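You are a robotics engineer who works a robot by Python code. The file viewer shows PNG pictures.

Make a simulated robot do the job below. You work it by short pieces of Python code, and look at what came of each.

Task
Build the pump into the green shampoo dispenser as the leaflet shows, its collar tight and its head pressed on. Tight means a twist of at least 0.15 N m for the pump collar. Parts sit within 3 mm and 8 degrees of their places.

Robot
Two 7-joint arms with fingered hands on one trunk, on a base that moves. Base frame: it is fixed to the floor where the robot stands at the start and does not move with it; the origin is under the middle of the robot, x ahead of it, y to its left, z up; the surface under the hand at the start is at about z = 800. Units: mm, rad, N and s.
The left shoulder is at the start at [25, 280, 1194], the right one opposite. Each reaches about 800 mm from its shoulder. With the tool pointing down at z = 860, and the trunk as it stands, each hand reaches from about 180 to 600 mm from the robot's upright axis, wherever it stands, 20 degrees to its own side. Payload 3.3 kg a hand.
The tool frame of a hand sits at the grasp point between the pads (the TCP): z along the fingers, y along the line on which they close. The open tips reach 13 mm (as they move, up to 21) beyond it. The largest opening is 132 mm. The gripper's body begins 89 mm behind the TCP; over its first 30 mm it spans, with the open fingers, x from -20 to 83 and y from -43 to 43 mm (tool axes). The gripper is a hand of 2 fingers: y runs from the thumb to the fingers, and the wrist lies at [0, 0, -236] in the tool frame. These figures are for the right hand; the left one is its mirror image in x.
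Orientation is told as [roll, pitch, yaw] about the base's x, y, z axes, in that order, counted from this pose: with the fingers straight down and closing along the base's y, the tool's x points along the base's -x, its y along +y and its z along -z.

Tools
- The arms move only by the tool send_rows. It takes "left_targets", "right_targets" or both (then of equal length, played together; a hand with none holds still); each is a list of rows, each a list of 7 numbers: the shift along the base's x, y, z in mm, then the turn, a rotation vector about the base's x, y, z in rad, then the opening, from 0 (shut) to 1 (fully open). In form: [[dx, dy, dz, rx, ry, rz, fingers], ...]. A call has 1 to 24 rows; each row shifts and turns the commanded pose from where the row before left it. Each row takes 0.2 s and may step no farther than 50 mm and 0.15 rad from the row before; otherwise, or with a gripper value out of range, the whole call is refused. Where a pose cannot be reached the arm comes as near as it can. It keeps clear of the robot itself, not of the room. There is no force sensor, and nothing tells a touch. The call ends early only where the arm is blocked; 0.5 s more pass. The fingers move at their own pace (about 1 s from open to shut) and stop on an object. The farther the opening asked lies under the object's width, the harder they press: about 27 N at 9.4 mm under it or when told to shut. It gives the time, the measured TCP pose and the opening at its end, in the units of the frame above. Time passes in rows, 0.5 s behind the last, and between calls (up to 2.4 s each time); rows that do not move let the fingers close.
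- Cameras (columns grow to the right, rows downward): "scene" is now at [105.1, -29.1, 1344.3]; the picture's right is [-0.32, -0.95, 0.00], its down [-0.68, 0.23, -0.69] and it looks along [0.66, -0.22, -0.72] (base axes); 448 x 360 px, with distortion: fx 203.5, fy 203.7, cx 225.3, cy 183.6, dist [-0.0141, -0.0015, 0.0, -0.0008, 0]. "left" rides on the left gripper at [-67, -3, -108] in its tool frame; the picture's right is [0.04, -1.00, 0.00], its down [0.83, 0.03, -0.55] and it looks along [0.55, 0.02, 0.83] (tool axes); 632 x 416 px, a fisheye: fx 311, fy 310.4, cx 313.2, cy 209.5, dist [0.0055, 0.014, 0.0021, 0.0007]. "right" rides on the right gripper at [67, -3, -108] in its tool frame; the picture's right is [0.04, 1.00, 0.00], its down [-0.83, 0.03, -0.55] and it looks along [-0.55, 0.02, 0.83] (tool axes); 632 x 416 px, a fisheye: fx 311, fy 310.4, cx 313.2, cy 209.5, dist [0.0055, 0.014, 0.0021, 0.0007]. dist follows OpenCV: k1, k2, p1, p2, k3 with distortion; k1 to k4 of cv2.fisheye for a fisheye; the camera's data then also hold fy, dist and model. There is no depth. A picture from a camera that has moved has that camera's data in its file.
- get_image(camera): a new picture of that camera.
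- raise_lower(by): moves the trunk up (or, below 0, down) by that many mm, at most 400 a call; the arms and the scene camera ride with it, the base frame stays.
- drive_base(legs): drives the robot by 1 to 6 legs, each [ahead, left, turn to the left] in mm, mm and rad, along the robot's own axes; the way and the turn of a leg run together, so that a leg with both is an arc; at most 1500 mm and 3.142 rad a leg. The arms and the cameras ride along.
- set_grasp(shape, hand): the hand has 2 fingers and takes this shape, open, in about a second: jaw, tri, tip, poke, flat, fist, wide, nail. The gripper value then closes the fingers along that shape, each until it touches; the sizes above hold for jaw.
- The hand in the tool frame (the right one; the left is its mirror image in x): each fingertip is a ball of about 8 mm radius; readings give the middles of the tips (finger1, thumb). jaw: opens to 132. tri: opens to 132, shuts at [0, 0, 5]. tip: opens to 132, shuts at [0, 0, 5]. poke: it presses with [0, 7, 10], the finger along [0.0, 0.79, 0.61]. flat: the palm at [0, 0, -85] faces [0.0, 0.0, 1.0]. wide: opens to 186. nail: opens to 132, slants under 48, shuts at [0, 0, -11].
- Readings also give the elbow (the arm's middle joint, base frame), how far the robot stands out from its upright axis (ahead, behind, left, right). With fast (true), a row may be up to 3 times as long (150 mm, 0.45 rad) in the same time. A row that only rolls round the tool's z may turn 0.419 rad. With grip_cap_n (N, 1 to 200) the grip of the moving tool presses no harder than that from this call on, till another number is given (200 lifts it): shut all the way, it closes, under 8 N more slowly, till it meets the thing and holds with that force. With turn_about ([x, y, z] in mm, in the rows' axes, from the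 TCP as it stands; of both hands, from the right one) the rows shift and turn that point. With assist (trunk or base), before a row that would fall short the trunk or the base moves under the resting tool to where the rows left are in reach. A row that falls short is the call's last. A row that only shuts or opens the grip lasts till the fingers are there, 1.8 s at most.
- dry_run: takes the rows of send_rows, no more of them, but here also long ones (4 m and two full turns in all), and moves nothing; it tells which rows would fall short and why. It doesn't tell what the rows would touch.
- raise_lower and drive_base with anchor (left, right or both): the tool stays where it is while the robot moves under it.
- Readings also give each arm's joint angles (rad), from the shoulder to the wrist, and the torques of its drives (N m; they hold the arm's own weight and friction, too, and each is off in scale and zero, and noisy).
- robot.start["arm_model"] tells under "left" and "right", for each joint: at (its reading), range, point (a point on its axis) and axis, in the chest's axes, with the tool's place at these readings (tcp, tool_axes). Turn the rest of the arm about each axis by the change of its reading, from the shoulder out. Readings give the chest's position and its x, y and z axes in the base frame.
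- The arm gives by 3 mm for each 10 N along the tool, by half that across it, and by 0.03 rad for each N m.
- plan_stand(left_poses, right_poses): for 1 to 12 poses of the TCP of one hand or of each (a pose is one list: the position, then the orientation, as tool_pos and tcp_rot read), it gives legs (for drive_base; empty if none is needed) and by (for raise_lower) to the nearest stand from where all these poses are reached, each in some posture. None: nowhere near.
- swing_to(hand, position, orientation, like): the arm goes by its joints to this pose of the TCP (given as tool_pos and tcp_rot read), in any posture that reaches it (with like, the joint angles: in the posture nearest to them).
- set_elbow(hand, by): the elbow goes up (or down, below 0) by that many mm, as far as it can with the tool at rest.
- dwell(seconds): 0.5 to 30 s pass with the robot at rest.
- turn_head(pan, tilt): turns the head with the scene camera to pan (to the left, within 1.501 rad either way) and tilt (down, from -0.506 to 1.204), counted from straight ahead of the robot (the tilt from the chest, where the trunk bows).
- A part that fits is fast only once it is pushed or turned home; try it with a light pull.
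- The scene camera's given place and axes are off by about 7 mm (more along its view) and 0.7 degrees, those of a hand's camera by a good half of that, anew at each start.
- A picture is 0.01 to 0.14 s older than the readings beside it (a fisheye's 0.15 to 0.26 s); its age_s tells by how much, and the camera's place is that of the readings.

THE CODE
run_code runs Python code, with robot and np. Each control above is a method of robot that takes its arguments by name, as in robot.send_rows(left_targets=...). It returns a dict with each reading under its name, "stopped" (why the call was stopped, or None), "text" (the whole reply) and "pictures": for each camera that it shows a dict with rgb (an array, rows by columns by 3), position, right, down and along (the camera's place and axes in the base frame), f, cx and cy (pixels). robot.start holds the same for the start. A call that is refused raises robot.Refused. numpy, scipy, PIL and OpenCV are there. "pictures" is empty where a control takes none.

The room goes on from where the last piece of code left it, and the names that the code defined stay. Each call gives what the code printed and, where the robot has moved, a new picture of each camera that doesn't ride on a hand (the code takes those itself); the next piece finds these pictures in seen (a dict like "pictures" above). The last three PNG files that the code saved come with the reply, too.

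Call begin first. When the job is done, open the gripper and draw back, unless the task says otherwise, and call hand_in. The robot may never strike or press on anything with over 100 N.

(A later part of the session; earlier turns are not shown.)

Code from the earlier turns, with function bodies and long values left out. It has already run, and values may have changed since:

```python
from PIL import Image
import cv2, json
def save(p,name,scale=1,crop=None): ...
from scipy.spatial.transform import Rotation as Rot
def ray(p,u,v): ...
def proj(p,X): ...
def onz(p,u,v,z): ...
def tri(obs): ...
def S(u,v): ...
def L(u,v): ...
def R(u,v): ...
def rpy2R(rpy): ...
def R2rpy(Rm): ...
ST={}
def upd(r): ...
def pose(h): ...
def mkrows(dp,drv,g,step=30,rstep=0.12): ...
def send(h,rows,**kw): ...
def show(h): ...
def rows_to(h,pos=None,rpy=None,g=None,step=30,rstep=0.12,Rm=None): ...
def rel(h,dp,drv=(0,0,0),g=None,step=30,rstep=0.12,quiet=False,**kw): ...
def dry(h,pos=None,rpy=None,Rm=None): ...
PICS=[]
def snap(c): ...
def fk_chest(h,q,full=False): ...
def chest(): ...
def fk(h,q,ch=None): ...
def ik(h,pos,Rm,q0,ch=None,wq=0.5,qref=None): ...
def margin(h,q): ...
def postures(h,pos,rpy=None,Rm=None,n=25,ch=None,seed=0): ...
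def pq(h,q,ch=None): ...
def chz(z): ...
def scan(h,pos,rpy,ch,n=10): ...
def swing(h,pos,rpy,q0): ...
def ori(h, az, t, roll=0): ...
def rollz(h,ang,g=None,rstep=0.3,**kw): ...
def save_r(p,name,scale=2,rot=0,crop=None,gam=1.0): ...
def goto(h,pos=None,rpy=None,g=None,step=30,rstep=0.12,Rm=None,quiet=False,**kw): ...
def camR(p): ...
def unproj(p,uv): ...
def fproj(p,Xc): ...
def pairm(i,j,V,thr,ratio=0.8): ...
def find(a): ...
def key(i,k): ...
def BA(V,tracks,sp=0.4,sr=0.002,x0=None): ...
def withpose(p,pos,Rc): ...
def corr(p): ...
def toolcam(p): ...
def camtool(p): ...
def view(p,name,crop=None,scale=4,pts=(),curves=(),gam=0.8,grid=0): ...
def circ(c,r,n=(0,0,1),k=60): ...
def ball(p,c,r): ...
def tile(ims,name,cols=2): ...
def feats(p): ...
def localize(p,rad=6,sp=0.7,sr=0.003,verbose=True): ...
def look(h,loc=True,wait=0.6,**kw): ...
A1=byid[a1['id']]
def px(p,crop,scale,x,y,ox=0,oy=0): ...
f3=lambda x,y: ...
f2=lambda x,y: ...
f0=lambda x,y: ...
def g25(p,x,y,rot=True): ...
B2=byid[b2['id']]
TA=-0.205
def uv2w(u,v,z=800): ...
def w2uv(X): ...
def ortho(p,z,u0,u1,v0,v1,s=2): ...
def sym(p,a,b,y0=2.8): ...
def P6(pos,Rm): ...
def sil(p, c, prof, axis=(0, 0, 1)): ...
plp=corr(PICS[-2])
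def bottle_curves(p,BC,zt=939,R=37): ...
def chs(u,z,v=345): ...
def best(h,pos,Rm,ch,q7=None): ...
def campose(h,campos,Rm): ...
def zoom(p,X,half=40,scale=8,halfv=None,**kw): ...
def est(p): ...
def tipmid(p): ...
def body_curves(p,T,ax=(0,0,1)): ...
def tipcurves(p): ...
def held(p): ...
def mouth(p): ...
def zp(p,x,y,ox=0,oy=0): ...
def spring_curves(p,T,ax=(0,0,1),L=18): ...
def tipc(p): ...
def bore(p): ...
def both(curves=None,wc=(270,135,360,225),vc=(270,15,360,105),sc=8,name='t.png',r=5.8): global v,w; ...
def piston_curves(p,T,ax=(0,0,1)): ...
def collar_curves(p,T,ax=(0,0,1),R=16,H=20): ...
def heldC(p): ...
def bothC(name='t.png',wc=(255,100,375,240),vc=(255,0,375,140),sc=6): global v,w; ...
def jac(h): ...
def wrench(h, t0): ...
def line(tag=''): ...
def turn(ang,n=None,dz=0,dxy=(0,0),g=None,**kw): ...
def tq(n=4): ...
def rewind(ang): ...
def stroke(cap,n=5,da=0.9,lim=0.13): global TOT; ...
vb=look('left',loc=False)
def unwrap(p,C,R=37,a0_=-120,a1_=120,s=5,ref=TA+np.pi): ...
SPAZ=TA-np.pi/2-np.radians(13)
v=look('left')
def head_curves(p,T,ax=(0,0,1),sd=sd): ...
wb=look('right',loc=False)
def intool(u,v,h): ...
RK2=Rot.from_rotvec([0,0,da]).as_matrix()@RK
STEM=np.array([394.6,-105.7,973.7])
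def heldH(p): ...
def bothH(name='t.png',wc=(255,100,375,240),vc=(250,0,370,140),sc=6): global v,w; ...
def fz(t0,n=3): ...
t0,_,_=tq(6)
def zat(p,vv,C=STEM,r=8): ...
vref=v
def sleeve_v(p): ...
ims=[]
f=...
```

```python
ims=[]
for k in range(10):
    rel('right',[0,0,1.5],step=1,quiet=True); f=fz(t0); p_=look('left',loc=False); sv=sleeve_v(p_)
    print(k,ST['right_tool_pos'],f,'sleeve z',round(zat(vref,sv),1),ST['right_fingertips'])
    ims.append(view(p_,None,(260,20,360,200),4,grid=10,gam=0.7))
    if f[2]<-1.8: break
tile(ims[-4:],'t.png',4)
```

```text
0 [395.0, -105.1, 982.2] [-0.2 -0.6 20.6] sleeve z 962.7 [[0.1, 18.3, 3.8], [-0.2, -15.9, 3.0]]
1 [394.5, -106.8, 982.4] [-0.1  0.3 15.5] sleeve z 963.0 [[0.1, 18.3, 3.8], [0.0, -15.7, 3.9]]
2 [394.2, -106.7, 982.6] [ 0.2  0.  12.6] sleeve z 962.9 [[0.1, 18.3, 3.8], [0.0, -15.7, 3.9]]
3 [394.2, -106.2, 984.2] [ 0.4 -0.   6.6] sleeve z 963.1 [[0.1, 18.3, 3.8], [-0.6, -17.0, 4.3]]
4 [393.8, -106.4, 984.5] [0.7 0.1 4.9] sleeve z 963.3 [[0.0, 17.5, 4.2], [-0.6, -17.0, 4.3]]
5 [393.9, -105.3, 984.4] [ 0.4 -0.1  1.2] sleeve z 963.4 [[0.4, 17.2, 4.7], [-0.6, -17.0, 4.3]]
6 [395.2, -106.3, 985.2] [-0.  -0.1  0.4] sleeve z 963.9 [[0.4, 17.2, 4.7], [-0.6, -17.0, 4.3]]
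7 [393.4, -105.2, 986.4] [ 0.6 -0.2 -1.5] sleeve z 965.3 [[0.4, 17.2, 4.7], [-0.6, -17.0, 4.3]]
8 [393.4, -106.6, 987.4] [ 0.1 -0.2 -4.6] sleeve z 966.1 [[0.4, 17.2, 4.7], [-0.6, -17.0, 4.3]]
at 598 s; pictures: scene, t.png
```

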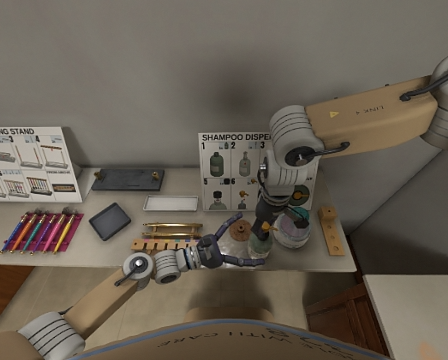

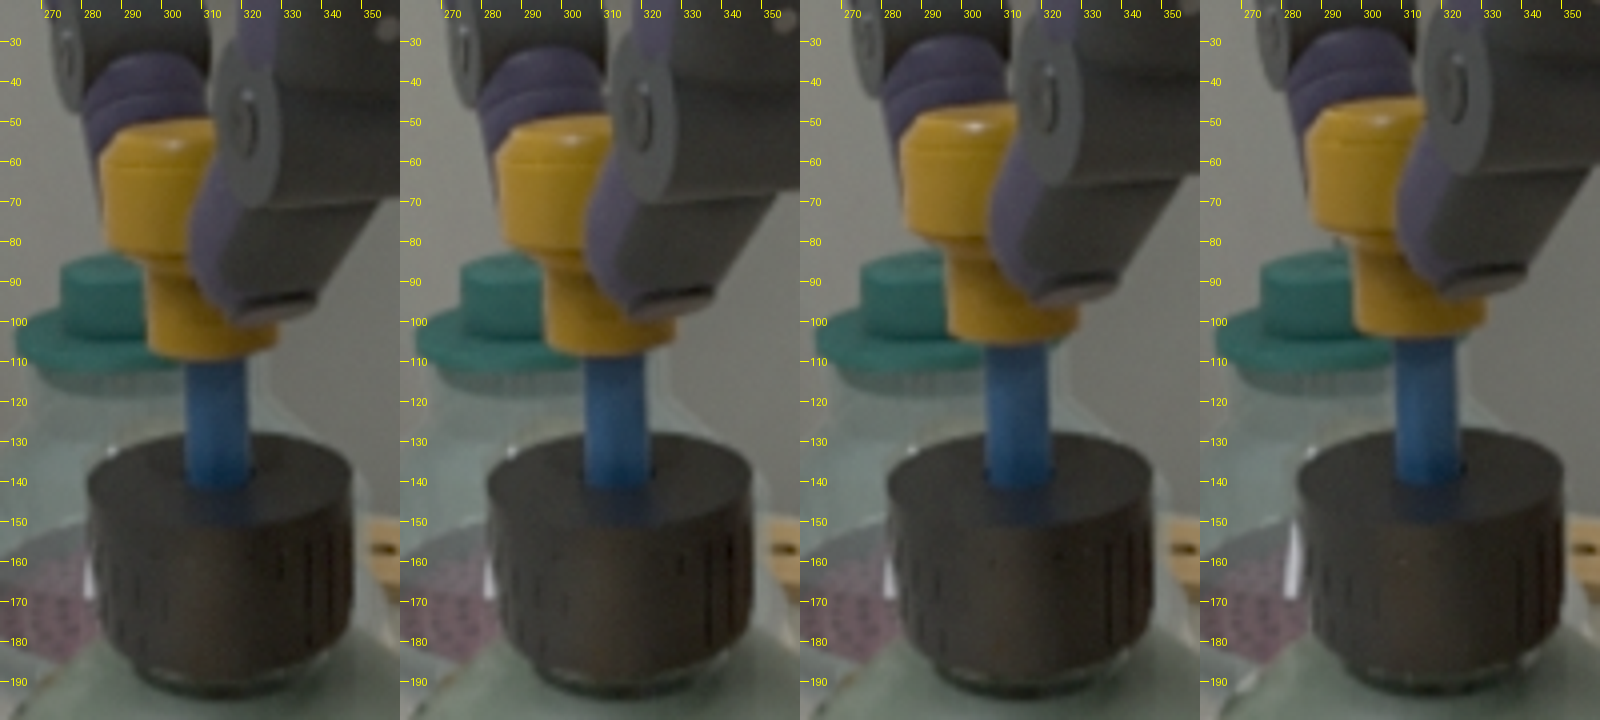

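```python
rel('right',[0.5,0,-4.5],step=1,quiet=True); print(fz(t0))
send('right',[[0,0,0,0,0,0,g] for g in (0.14,0.18,0.22,0.26,0.3,0.33)],grip_cap_n=6)
rel('right',[0,0,35],step=10)
w=look('right'); v=look('left'); print('sleeve z',zat(vref,sleeve_v(v)))
# rectified leaflet panels
BLc=np.array([581.5,56.8,806.7]);BRc=np.array([504.8,-352.9,805.1]);TLc=np.array([729.1,32.3,1063.9])
ex=(BRc-BLc)/np.linalg.norm(BRc-BLc); ey=TLc-BLc; ey-=ex*(ey@ex); ey/=np.linalg.norm(ey)
def leaf(p,x0,x1,y0,y1,s=5):
    xs,ys=np.meshgrid(np.arange(x0,x1,1/s),np.arange(y1,y0,-1/s)); m=proj(p,BLc+xs[...,None]*ex+ys[...,None]*ey).astype(np.float32)
    im=cv2.remap(np.asarray(p['rgb']).astype(np.uint8),m[...,0],m[...,1],cv2.INTER_CUBIC); return Image.fromarray(((im/255.)**0.7*255).astype(np.uint8))
leaf(A1,105,410,0,135,6).save('leaf.png')
HT2=np.array([394.6,-105.7,988.5]); sdd=np.array([np.cos(SPAZ),np.sin(SPAZ),0])
tile([zoom(w,HT2,60,6,halfv=70,curves=head_curves(w,HT2,sd=sdd)),view(v,None,(250,30,380,200),5,grid=10,gam=0.7,curves=head_curves(v,HT2,sd=sdd))],'t.png')
```

```text
[ 0.1 -0.2 -0.1]
right [ 395.3 -106.8 1020.6] [-0.004, 0.003, 0.516] w 44.1 q [1.751, 0.093, -1.944, 1.714, -1.196, 0.12, 0.895] elb [315.3, -278.4, 1397.4]
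loc right 192 inl 172 med 0.29 [-1.5 -1.1 -0.7  0.6 -0.9 -1.2]
loc left 138 inl 125 med 0.42 [-0.6  1.7 -0.1 -3.  -0.9  0.3]
sleeve z 963.5215601235199
at 606 s; pictures: scene, leaf.png, t.png
```

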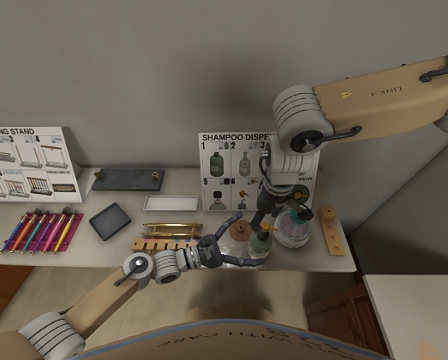

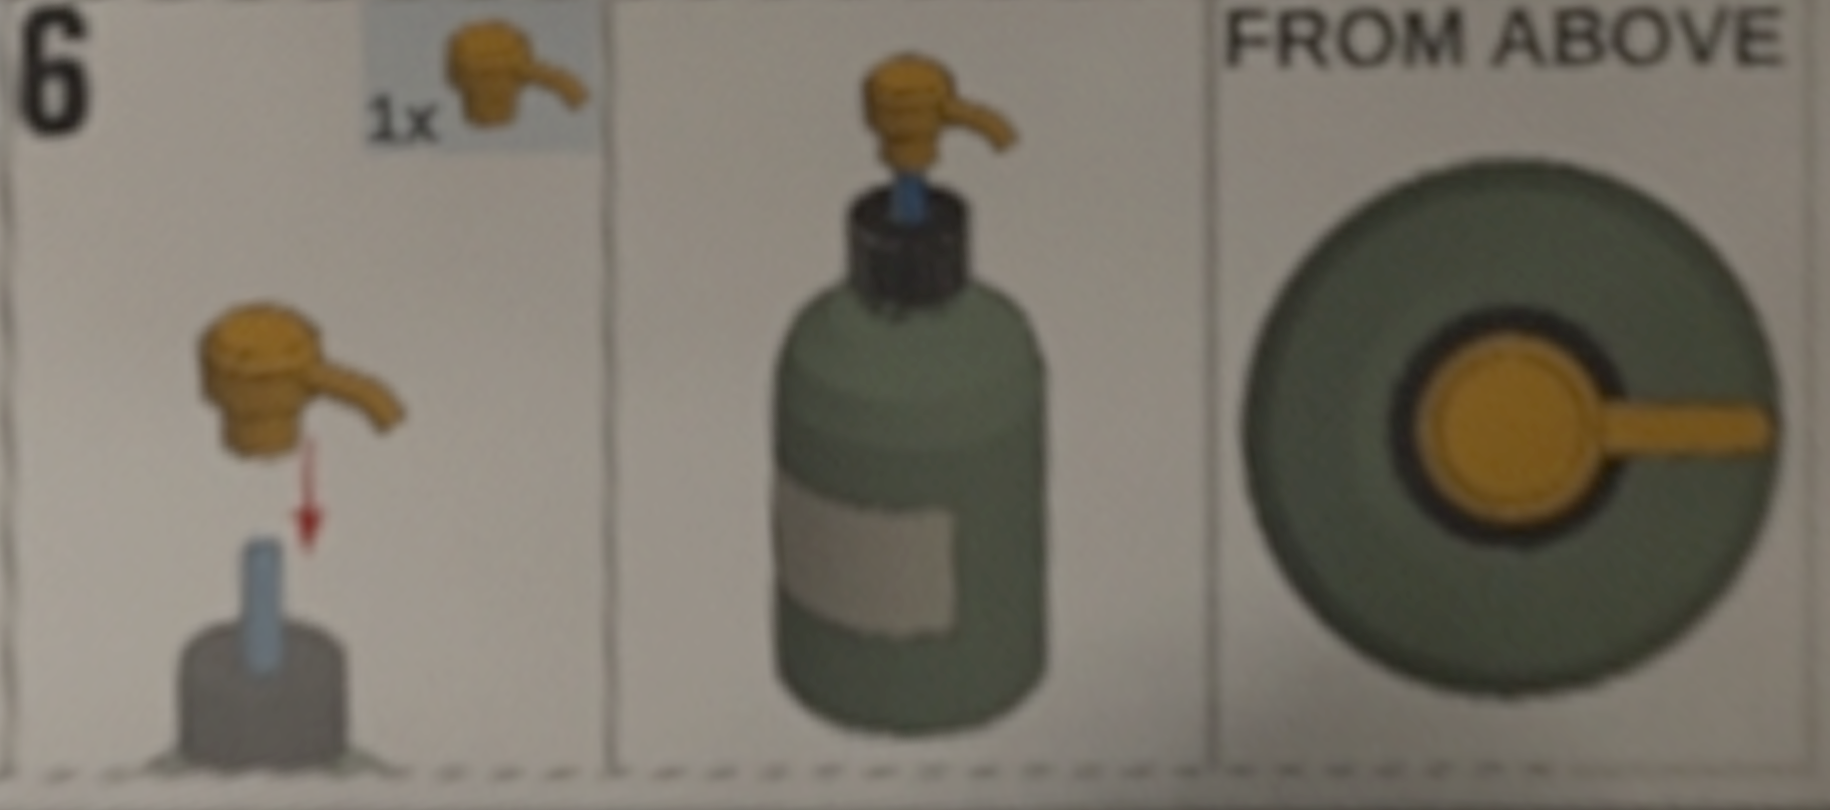

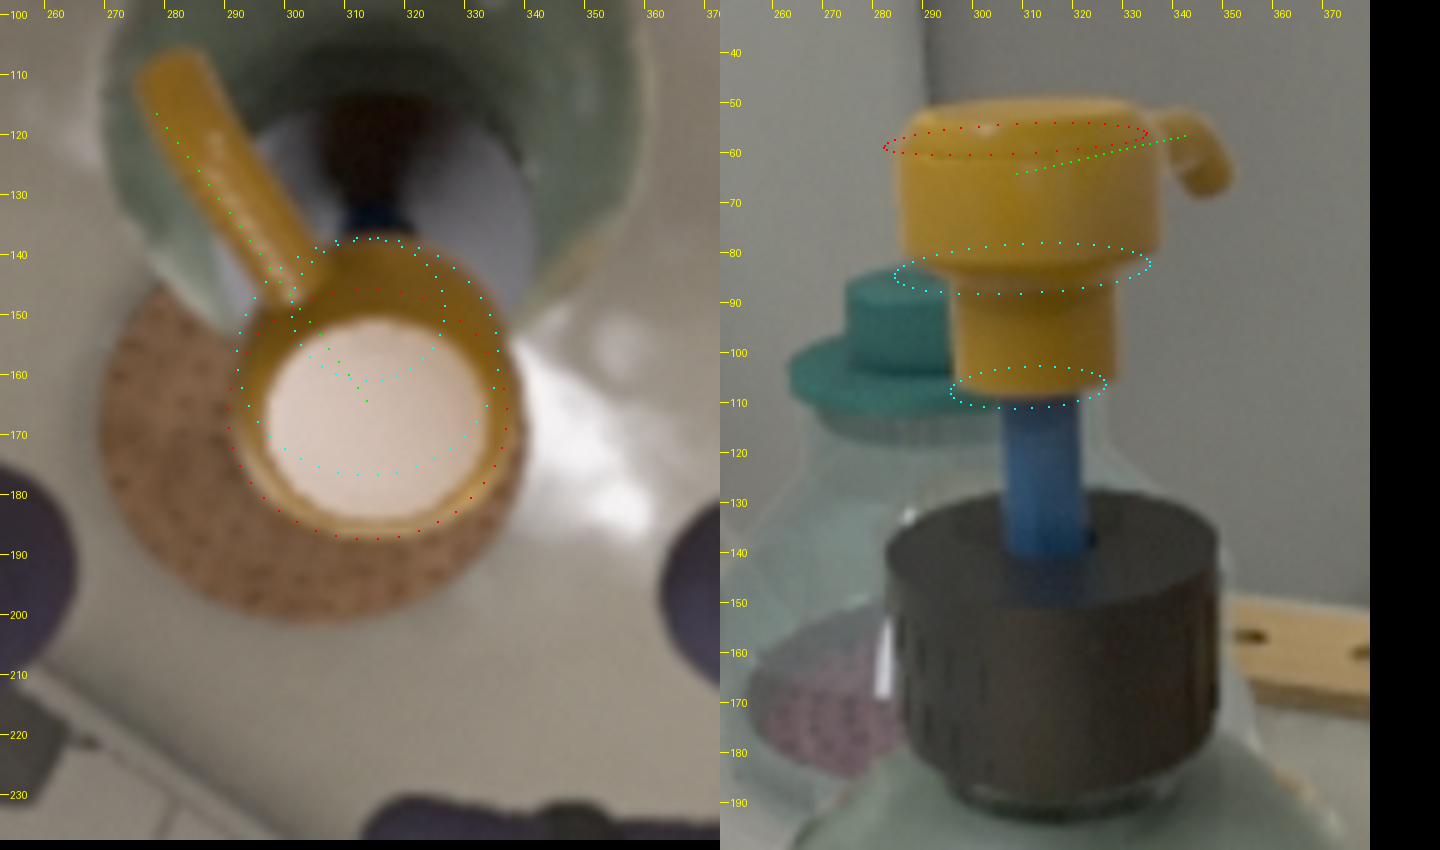

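```python
tile([unwrap(B2,[758.9,93.9]),unwrap(plp,[738.8,147.4]),unwrap(v,[394.2,-105.7])],'u.png',1)
goto('right',[395,-107,1060],Rm=RK2,g=0.5)
goto('right',uv2w(70,40,1100),Rm=ori('right',TA+0.3,0.2,np.pi))
BC=np.array([394.0,-105.6,0])
RH=ori('left',TA-0.9,1.3,0); PH=BC+[0,0,881]-4*RH[:,2]
goto('left',PH-70*RH[:,2],Rm=RH,g=0.82,step=15)
goto('left',PH,Rm=RH,step=12)
v=look('left')
a_,Rr=est(v); tm=a_+Rr@np.array([0,-1.0,4.8]); print(tm,BC)
view(v,'l.png',scale=2,curves=bottle_curves(v,BC)+collar_curves(v,BC+[0,0,946],R=16.7)+tipcurves(v))
```

```text
right [ 396.8 -106.6 1058.7] [0.0, 0.003, 0.526] w 65.1 q [1.859, 0.106, -1.908, 1.759, -1.222, 0.222, 0.916] elb [310.6, -282.8, 1426.1]
right [ 341.2 -384.3 1100.9] [0.004, -0.202, 0.099] w 65.2 q [2.059, 1.161, -1.976, 2.138, -1.342, 0.058, 0.665] elb [107.9, -500.2, 1410.4]
left [360.7 -42.2 900.9] [-0.022, -1.304, -1.083] w 105.6 q [-0.265, 0.086, -0.527, 1.548, -0.342, -0.007, 1.414] elb [93.0, 349.4, 1067.4]
left [ 392.4 -103.8  881.3] [0.002, -1.298, -1.108] w 105.6 q [-0.077, -0.077, -0.564, 1.234, -0.298, 0.044, 1.353] elb [137.7, 289.8, 1064.2]
loc left 41 inl 33 med 0.56 [-0.7  0.3 -0.1 -1.6 -2.2 -2.3]
[ 392.6 -107.2  879.7] [ 394.  -105.6    0. ]
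at 613 s; pictures: scene, u.png, l.png
```

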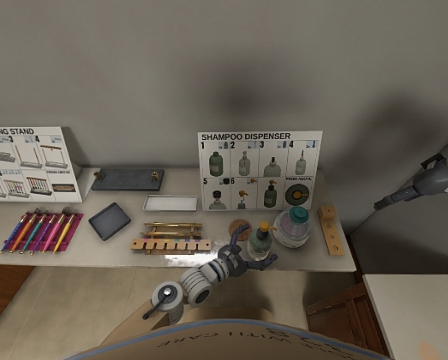

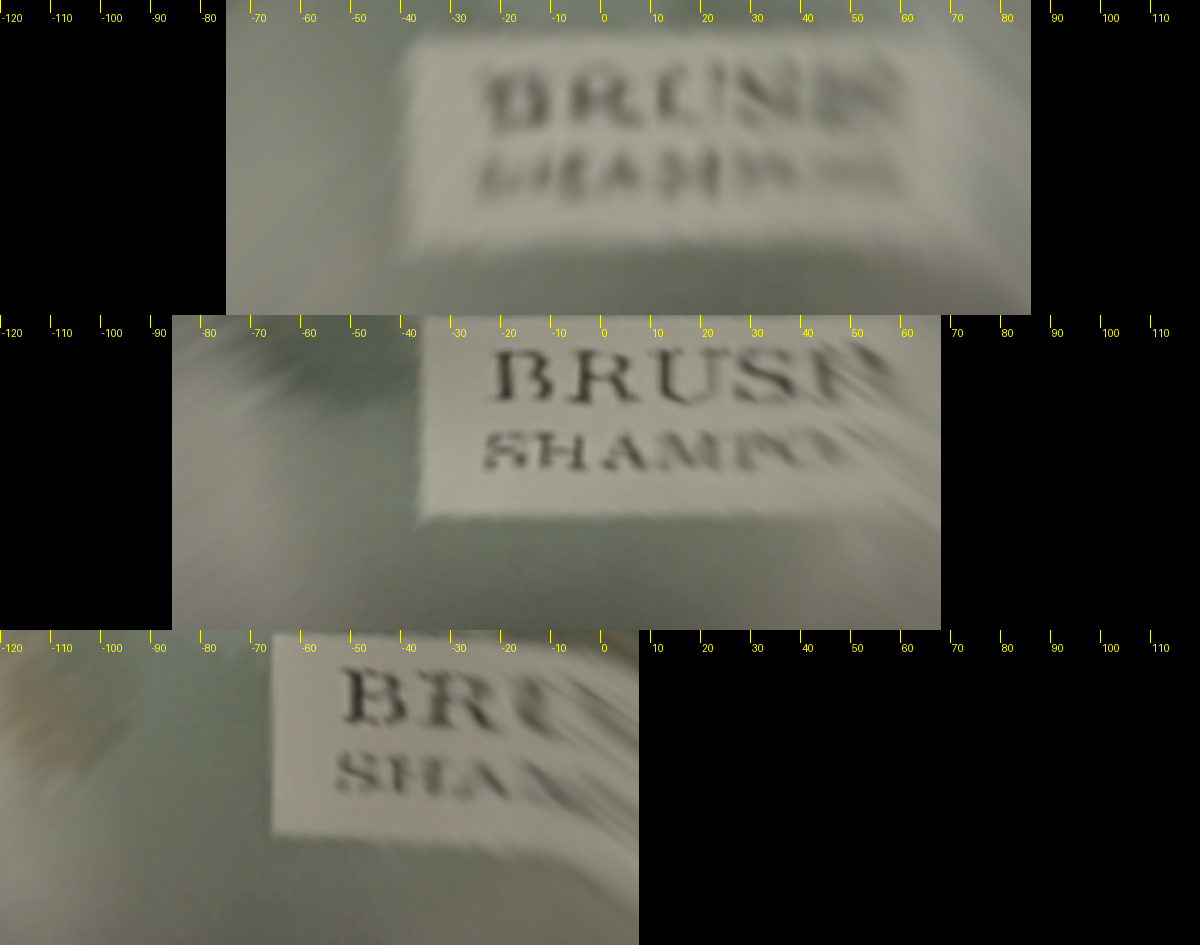

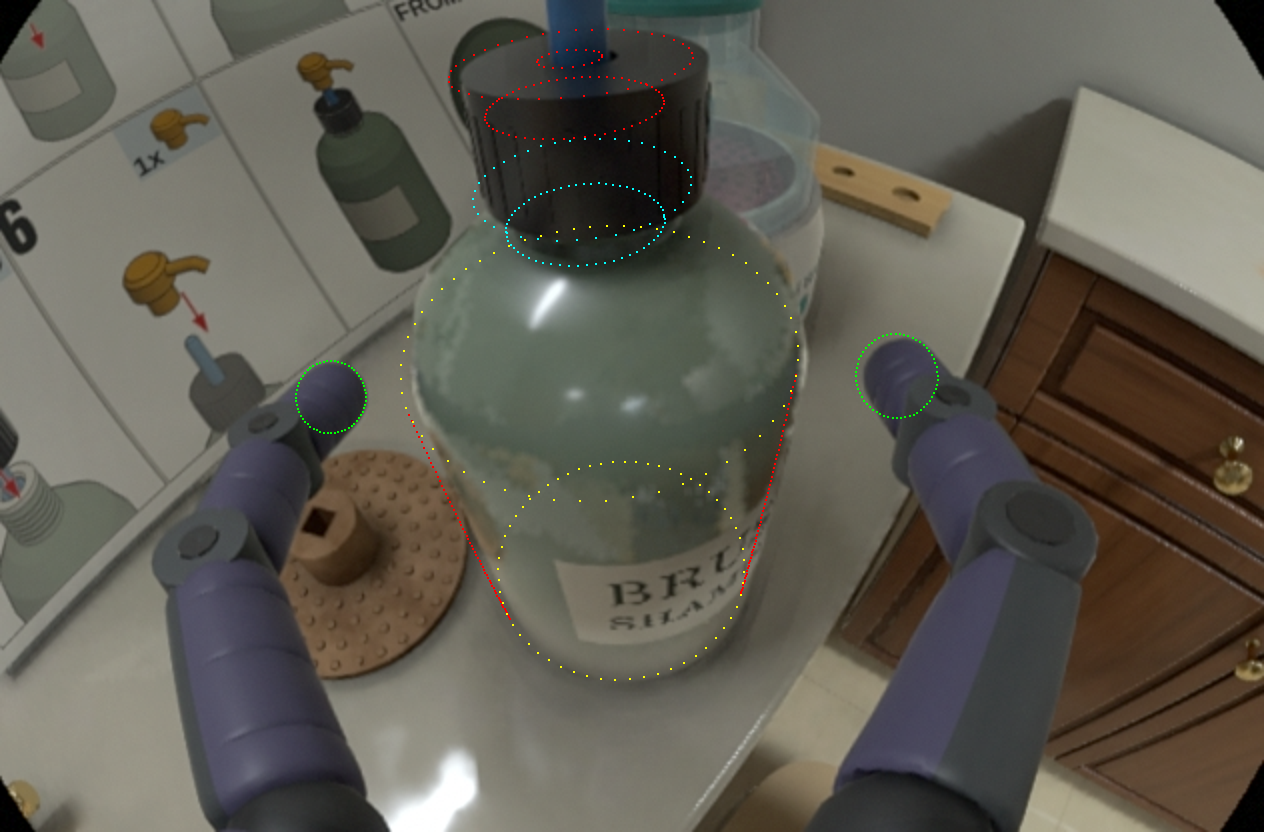

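```python
rel('left',[0,0,0],g=0.62,quiet=True)
rel('left',[0,0,0],g=0.0,grip_cap_n=6,quiet=True)
rel('left',[0,0,0],g=0.0,grip_cap_n=200); print(ST['left_fingertips'])
pa=look('left'); Pg,Rg=est(pa); t6=ST['left_joint torques']
rel('left',[0,0,18],step=4)
pb=look('left',loc=False); print(t6,ST['left_joint torques'])
tile([view(x,None,(160,0,440,360),2.5) for x in (pa,pb)],'t.png')
```

```text
left [ 392.  -104.   881.3] [0.001, -1.297, -1.106] w 64.5 q [-0.077, -0.077, -0.564, 1.234, -0.298, 0.04, 1.354] elb [137.7, 289.8, 1064.2]
[[-0.4, 40.1, 4.0], [-0.1, -40.6, 3.9]]
loc left 48 inl 38 med 0.61 [-1.2  0.4 -0.1 -1.4 -0.8 -0.6]
left [ 393.2 -101.2  898.9] [0.002, -1.295, -1.107] w 64.5 q [-0.105, -0.066, -0.559, 1.34, -0.304, -0.037, 1.37] elb [132.0, 298.0, 1059.2]
[4.23, -3.48, 1.37, 5.63, -0.5, 0.93, -0.06] [5.27, -5.5, 0.86, 7.29, -0.81, 1.72, -0.07]
at 619 s; pictures: scene, t.png
```

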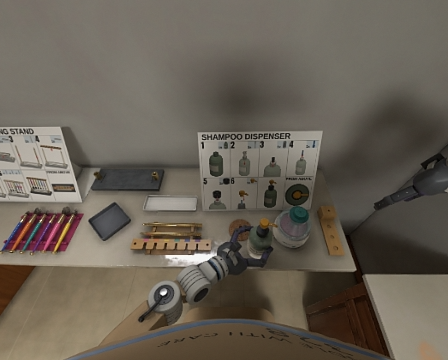

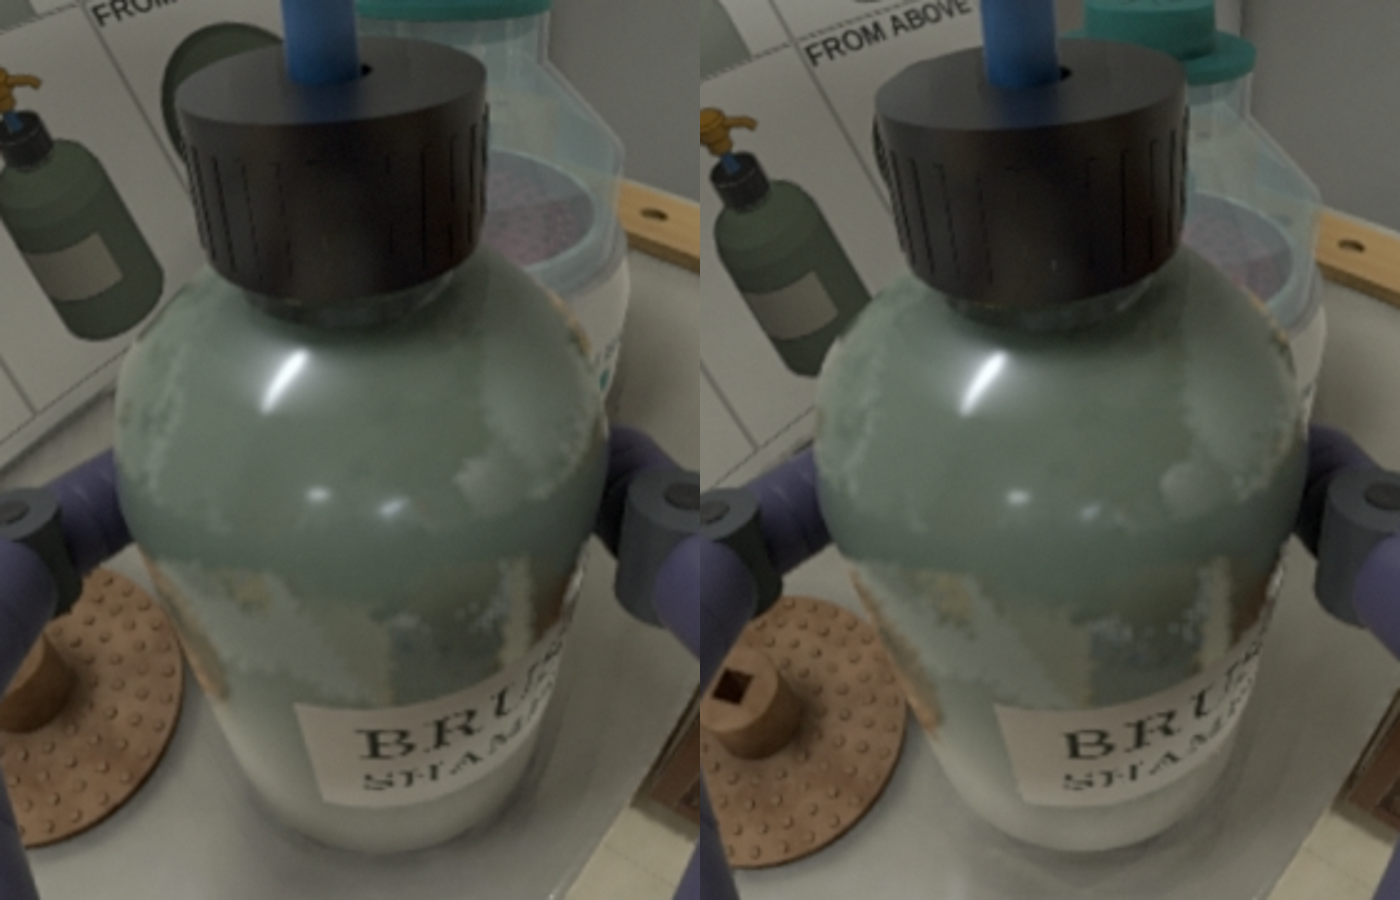

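```python
off=Rg.T@(np.array([392.4,-106.4,800])-Pg)
RB=Rot.from_rotvec([0,0,0.49]).as_matrix()@Rg
rel('left',[0,0,70],step=14)
goto('left',uv2w(135,700,972),Rm=RB,step=18)
r=upd(robot.drive_base(legs=[[85,-70,0]])); print(w2uv([*ST['robot x, y, heading'][:2],0]))
r=upd(robot.raise_lower(by=-25)); show('left'); print(w2uv(pose('left')[0]))
DEST=np.array([747.,124,800]); print(w2uv(DEST))
PB=DEST-RB@off
dry('left',PB+[0,0,55],Rm=RB)
v=look('left'); view(v,'l.png',scale=1.5,curves=[(circ(DEST,37),'lime')])
```

```text
left [ 393.6 -102.9  968.9] [0.0, -1.296, -1.104] w 64.5 q [-0.162, -0.045, -0.581, 1.674, -0.295, -0.3, 1.44] elb [114.6, 305.7, 1063.7]
left [543.8 250.1 974.3] [0.017, -1.298, -0.63] w 64.4 q [-0.342, 0.442, 0.044, 1.836, -0.377, -0.037, 1.943] elb [108.7, 463.2, 1099.3]
[-204.5  343.1    0. ]
left [613.9 162.9 948.2] [0.021, -1.301, -0.632] w 64.4 q [-0.332, 0.344, 0.154, 1.829, -0.508, -0.058, 1.88] elb [173.9, 352.8, 1064.0]
[222.2 630.3 948.2]
[360.5 619.3 800. ]
every row is in reach
left fingertips at the last pose, as now bent (base frame): [[771.0, 156.0, 935.0], [724.0, 90.0, 935.0]]
loc left 57 inl 35 med 0.72 [-0.4  0.3  0.6 -0.3 -0.7  2.2]
at 629 s; pictures: scene, l.png
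```

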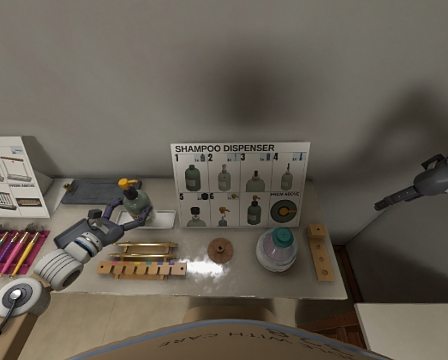

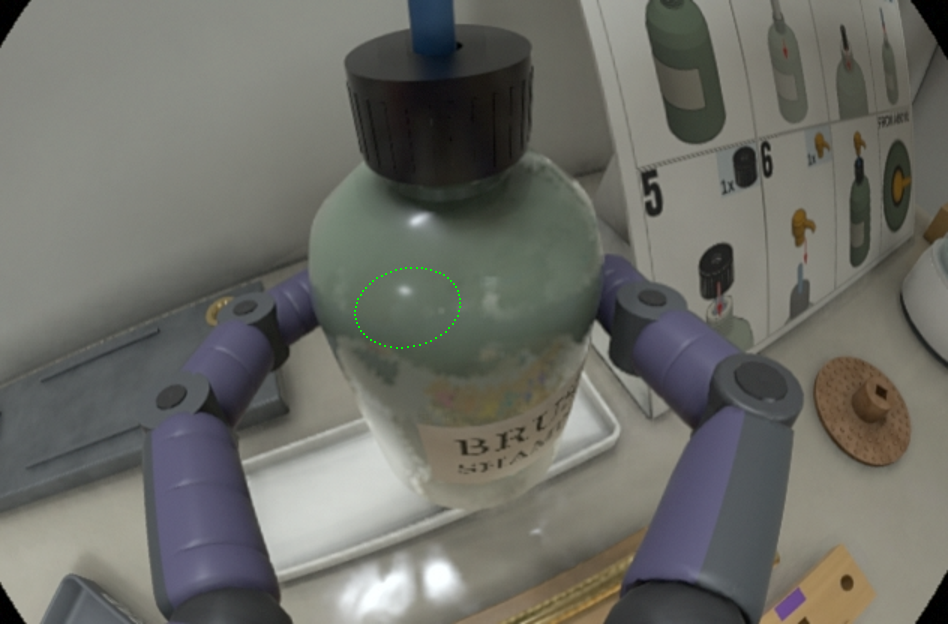

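```python
goto('left',PB+[0,0,55],Rm=RB,step=16)
goto('left',PB+[0,0,8],Rm=RB,step=8)
t6=ST['left_joint torques'][5]; print(ST['left_joint torques'])
for k in range(10):
    rel('left',[0,0,-1.5],quiet=True); print(ST['left_tool_pos'],ST['left_joint torques'])
    if ST['left_joint torques'][5]<t6-0.6: break
v=look('left'); view(v,'l.png',scale=1.5,curves=bottle_curves(v,DEST-[0,0,800]))
```

```text
left [742.2 127.2 936.1] [0.016, -1.3, -0.63] w 64.4 q [0.162, 0.312, 0.002, 1.319, -0.515, -0.047, 1.799] elb [304.4, 313.0, 1056.6]
left [746.1 126.2 888.3] [-0.024, -1.291, -0.591] w 64.4 q [0.236, 0.29, -0.045, 1.051, -0.492, 0.115, 1.705] elb [317.5, 304.6, 1064.7]
[11.33, 3.96, 4.19, 7.25, 0.1, 1.66, -0.09]
[745.5, 125.8, 886.6] [11.53, 4.77, 4.23, 7.05, -0.01, 1.68, -0.05]
[746.6, 126.2, 886.0] [11.94, 4.75, 3.93, 6.8, -0.03, 1.81, -0.11]
[746.9, 124.8, 883.3] [11.9, 3.82, 3.89, 6.7, 0.01, 1.77, -0.1]
[745.2, 126.1, 882.3] [11.84, 3.85, 4.05, 6.85, 0.06, 1.74, -0.11]
[746.4, 125.2, 881.3] [11.05, 3.98, 3.85, 6.13, 0.14, 1.43, -0.1]
[746.2, 125.2, 881.1] [8.71, 4.56, 3.6, 4.51, 0.18, 0.58, -0.1]
loc: few 0
at 636 s; pictures: scene, l.png
```

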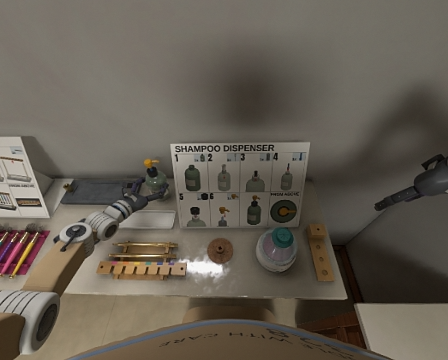

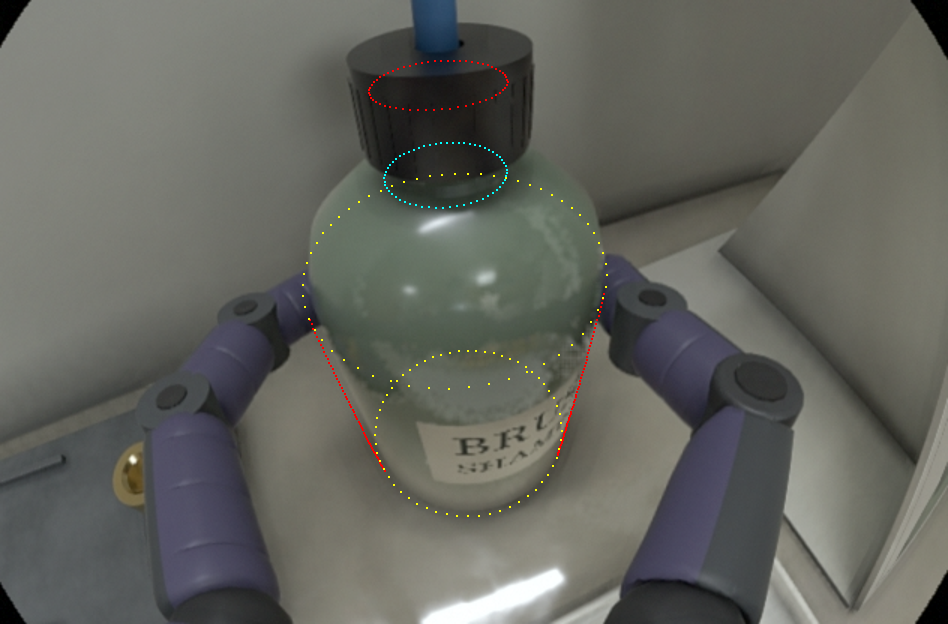

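```python
rel('left',[0,0,0.5],quiet=True)
send('left',[[0,0,0,0,0,0,g] for g in (0.5,0.55,0.6,0.7,0.8,0.8)])
p,Rm=pose('left'); rel('left',-90*Rm[:,2]+[0,0,5],step=15)
rel('left',-50*Rm[:,2]+[0,0,20],step=15,g=1.0)
goto('left',uv2w(250,650,975),Rm=ori('left',TA-0.25,1.45,0))
va=look('left')
D=DEST-[0,0,800]; sd2=Rot.from_rotvec([0,0,0.5]).apply(sdd)
i1=zoom(va,D+[0,0,905],75,4,halfv=130,gam=0.7,curves=collar_curves(va,D+[0,0,946],R=16.7)+[circ(D+[0,0,988],12)]); i1.save('t.png')
goto('left',uv2w(150,620,1150),Rm=ori('left',TA-0.25,0.9,0))
vb=look('left'); view(vb,'l.png',scale=2,pts=[[478.7,-65.8,821.3],[434.6,-239.2,943],[729.1,32.3,1063.9],[581.5,56.8,806.7],[771.9,233.8,852.2],uv2w(70.9,492.9,822.7)])
wb=look('right'); view(wb,'r.png',scale=2,pts=[[455.1,-367.6,841.9],[493.9,-375.4,842.1],[434.6,-239.2,943],[504.8,-352.9,805.1],[653.1,-380.5,1064]])
```

```text
left [675.1 174.7 911.4] [-0.022, -1.289, -0.594] w 102.0 q [-0.077, 0.368, 0.106, 1.45, -0.557, 0.054, 1.817] elb [240.9, 345.9, 1057.0]
left [635.6 202.5 944.8] [-0.023, -1.29, -0.592] w 130.5 q [-0.269, 0.433, 0.208, 1.709, -0.578, 0.023, 1.944] elb [197.8, 373.6, 1070.2]
left [646.1 175.6 975.8] [-0.005, -1.453, -0.45] w 130.5 q [-0.288, 0.216, 0.182, 1.787, -0.387, 0.017, 1.796] elb [173.7, 317.7, 1048.9]
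loc left 57 inl 40 med 0.65 [-0.5  0.5 -1.2 -0.1 -1.5  0.6]
left [ 582.5  170.9 1081. ] [0.011, -1.118, -0.465] w 130.5 q [-0.346, 0.756, 0.122, 2.517, -0.529, -0.792, 2.635] elb [209.3, 451.1, 1123.3]
SHORT 80.6 0.218 ['left hand out of reach, approached as far as the arm can: row 5 (row 5: joint 4 at its end (1 is at the shoulder); short by 23.0 mm and 0.052 rad)']
Traceback (most recent call last):
  File "code105", line 10, in <module>
    goto('left',uv2w(150,620,1150),Rm=ori('left',TA-0.25,0.9,0))
    ~~~~^^^^^^^^^^^^^^^^^^^^^^^^^^^^^^^^^^^^^^^^^^^^^^^^^^^^^^^^
  File "code17", line 10, in goto
    print('SHORT',round(e,1),round(er,3), [l for l in r['text'].split('\n') if 'short' in l or 'stop' in l]); raise RuntimeError('short move')
                                                                                                              ^^^^^^^^^^^^^^^^^^^^^^^^^^^^^^^^
RuntimeError: short move
at 650 s; pictures: scene, t.png
```

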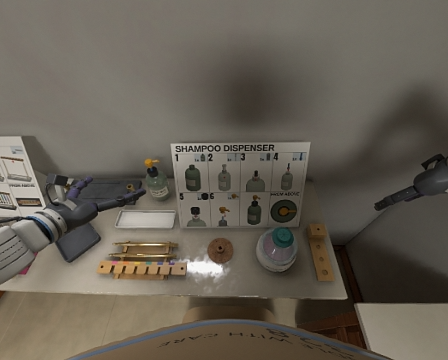

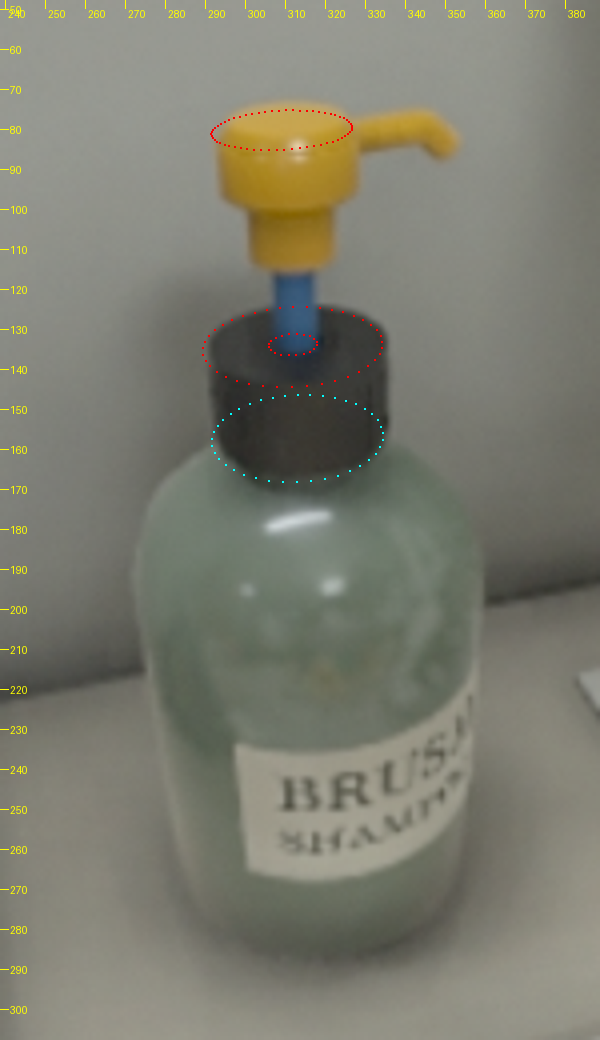

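```python
vb=look('left'); view(vb,'l.png',scale=2,pts=[[478.7,-65.8,821.3],[434.6,-239.2,943],[729.1,32.3,1063.9],[581.5,56.8,806.7],[771.9,233.8,852.2],uv2w(70.9,492.9,822.7)])
wb=look('right'); view(wb,'r.png',scale=2,pts=[[455.1,-367.6,841.9],[493.9,-375.4,842.1],[434.6,-239.2,943],[504.8,-352.9,805.1],[653.1,-380.5,1064]])
D=np.array([746.8,123.2,0])
tile([zoom(vb,D+[0,0,975],40,8,curves=head_curves(vb,D+[0,0,989.7],sd=sd2)),unwrap(va,D)],'t.png',1)
print('spout drawn at',np.degrees(np.arctan2(sd2[1],sd2[0])-(TA+np.pi))%360)
```

```text
loc left 252 inl 236 med 0.29 [-0.1  2.  -0.4 -0.5  2.1  0.5]
loc right 71 inl 70 med 0.3 [-0.3  0.4 -0.  -0.1 -2.  -2.3]
spout drawn at 105.64788975654116
at 651 s; pictures: scene, l.png, r.png, t.png
```

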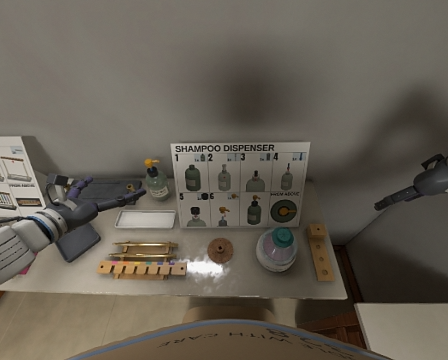

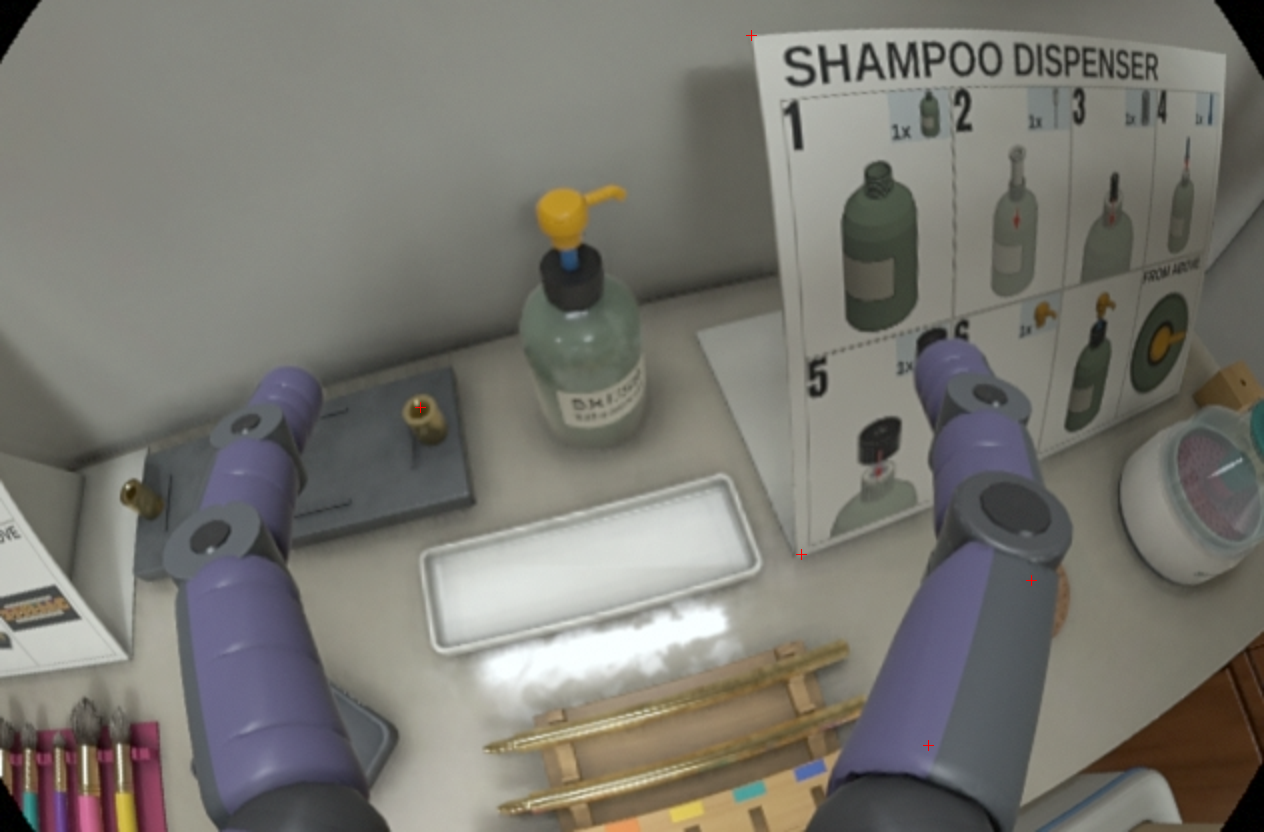

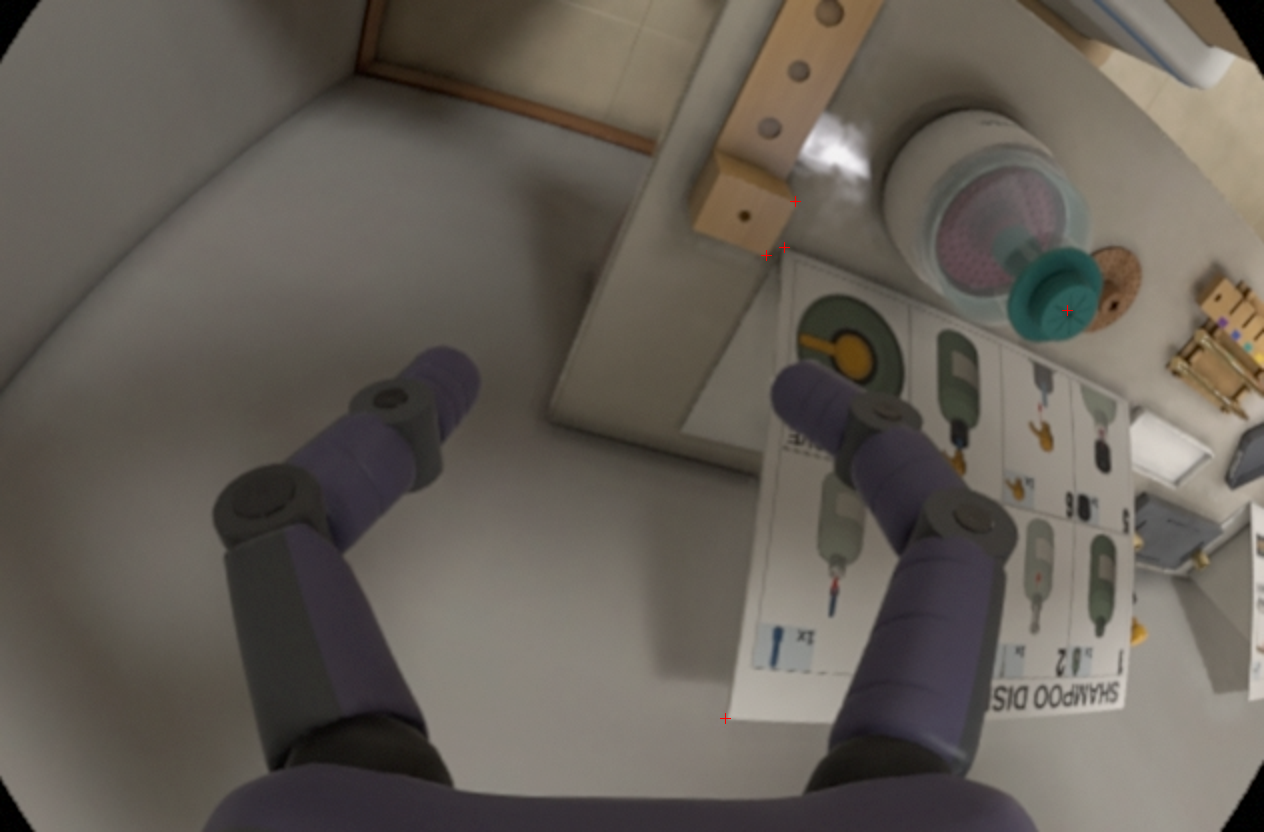

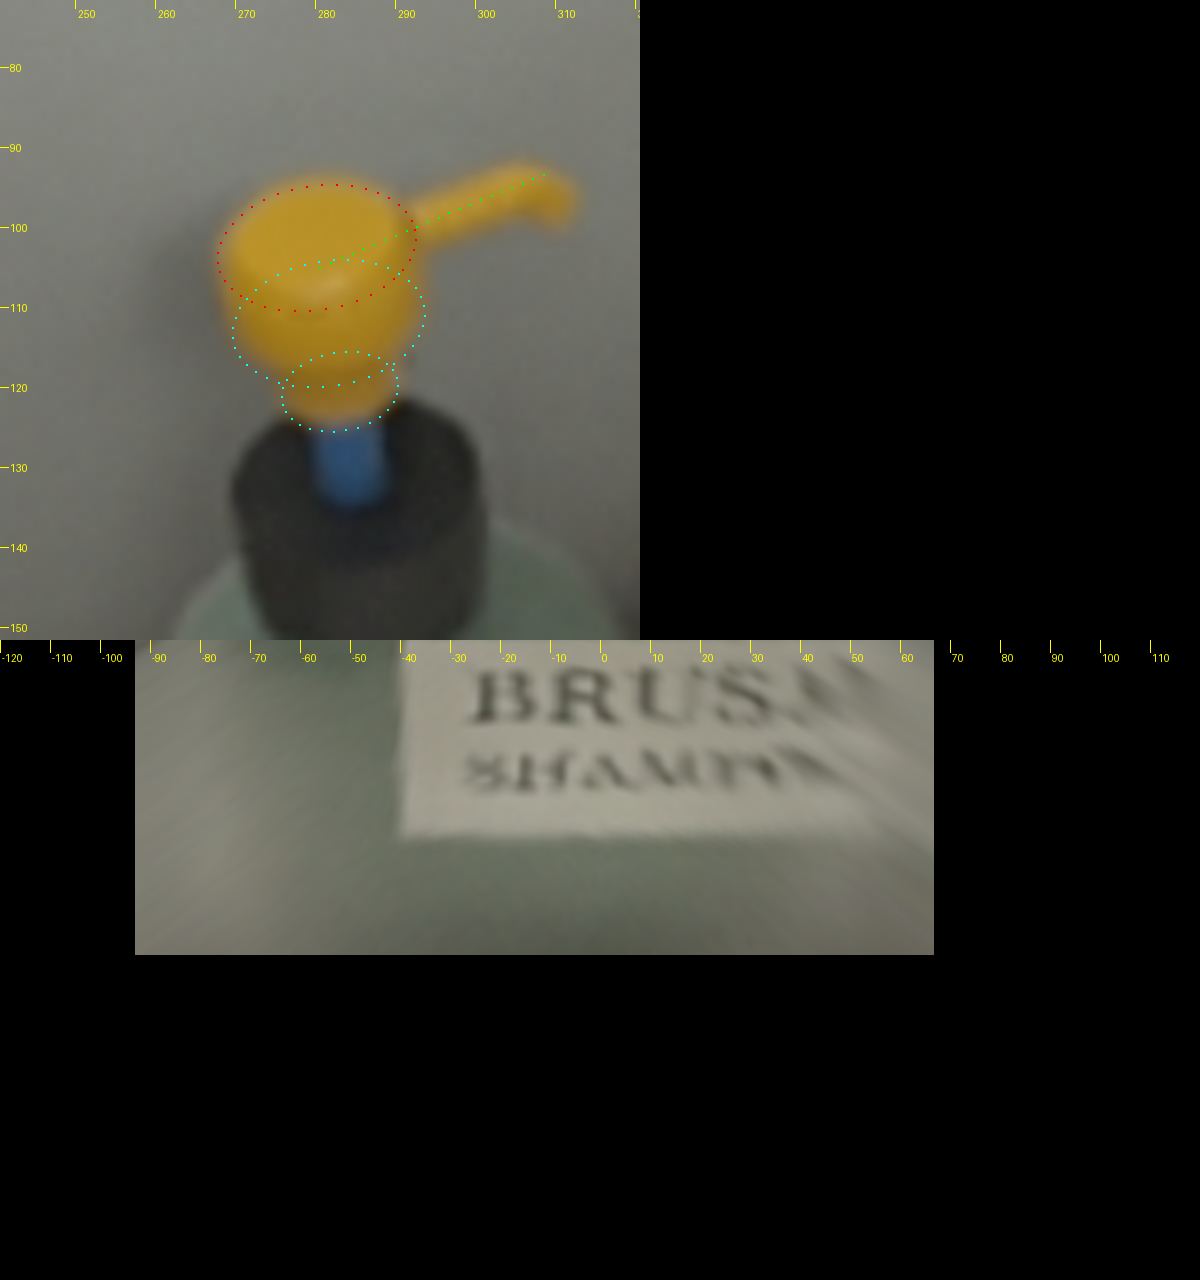

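```python
rel('right',[0,0,0],g=1.0,grip_cap_n=200)
r=upd(robot.drive_base(legs=[[-130,0,0]])); show('left'); show('right')
upd(robot.dwell(seconds=2))
p=robot.get_image(camera='scene')['pictures']['scene']; save(p,'s.png',3)
```

```text
right [ 410.8 -472.2 1074.3] [0.004, -0.202, 0.099] w 131.6 q [1.845, 1.182, -1.695, 2.128, -1.461, 0.03, 0.649] elb [181.8, -589.7, 1357.8]
left [ 458.   196.7 1078.5] [0.009, -1.117, -0.465] w 130.5 q [-0.339, 0.754, 0.117, 2.51, -0.531, -0.792, 2.634] elb [84.3, 471.8, 1122.2]
right [ 288.  -445.9 1073.3] [0.004, -0.2, 0.099] w 131.6 q [1.843, 1.178, -1.696, 2.119, -1.459, 0.03, 0.646] elb [54.9, -561.2, 1363.9]
at 656 s; pictures: scene, s.png
```

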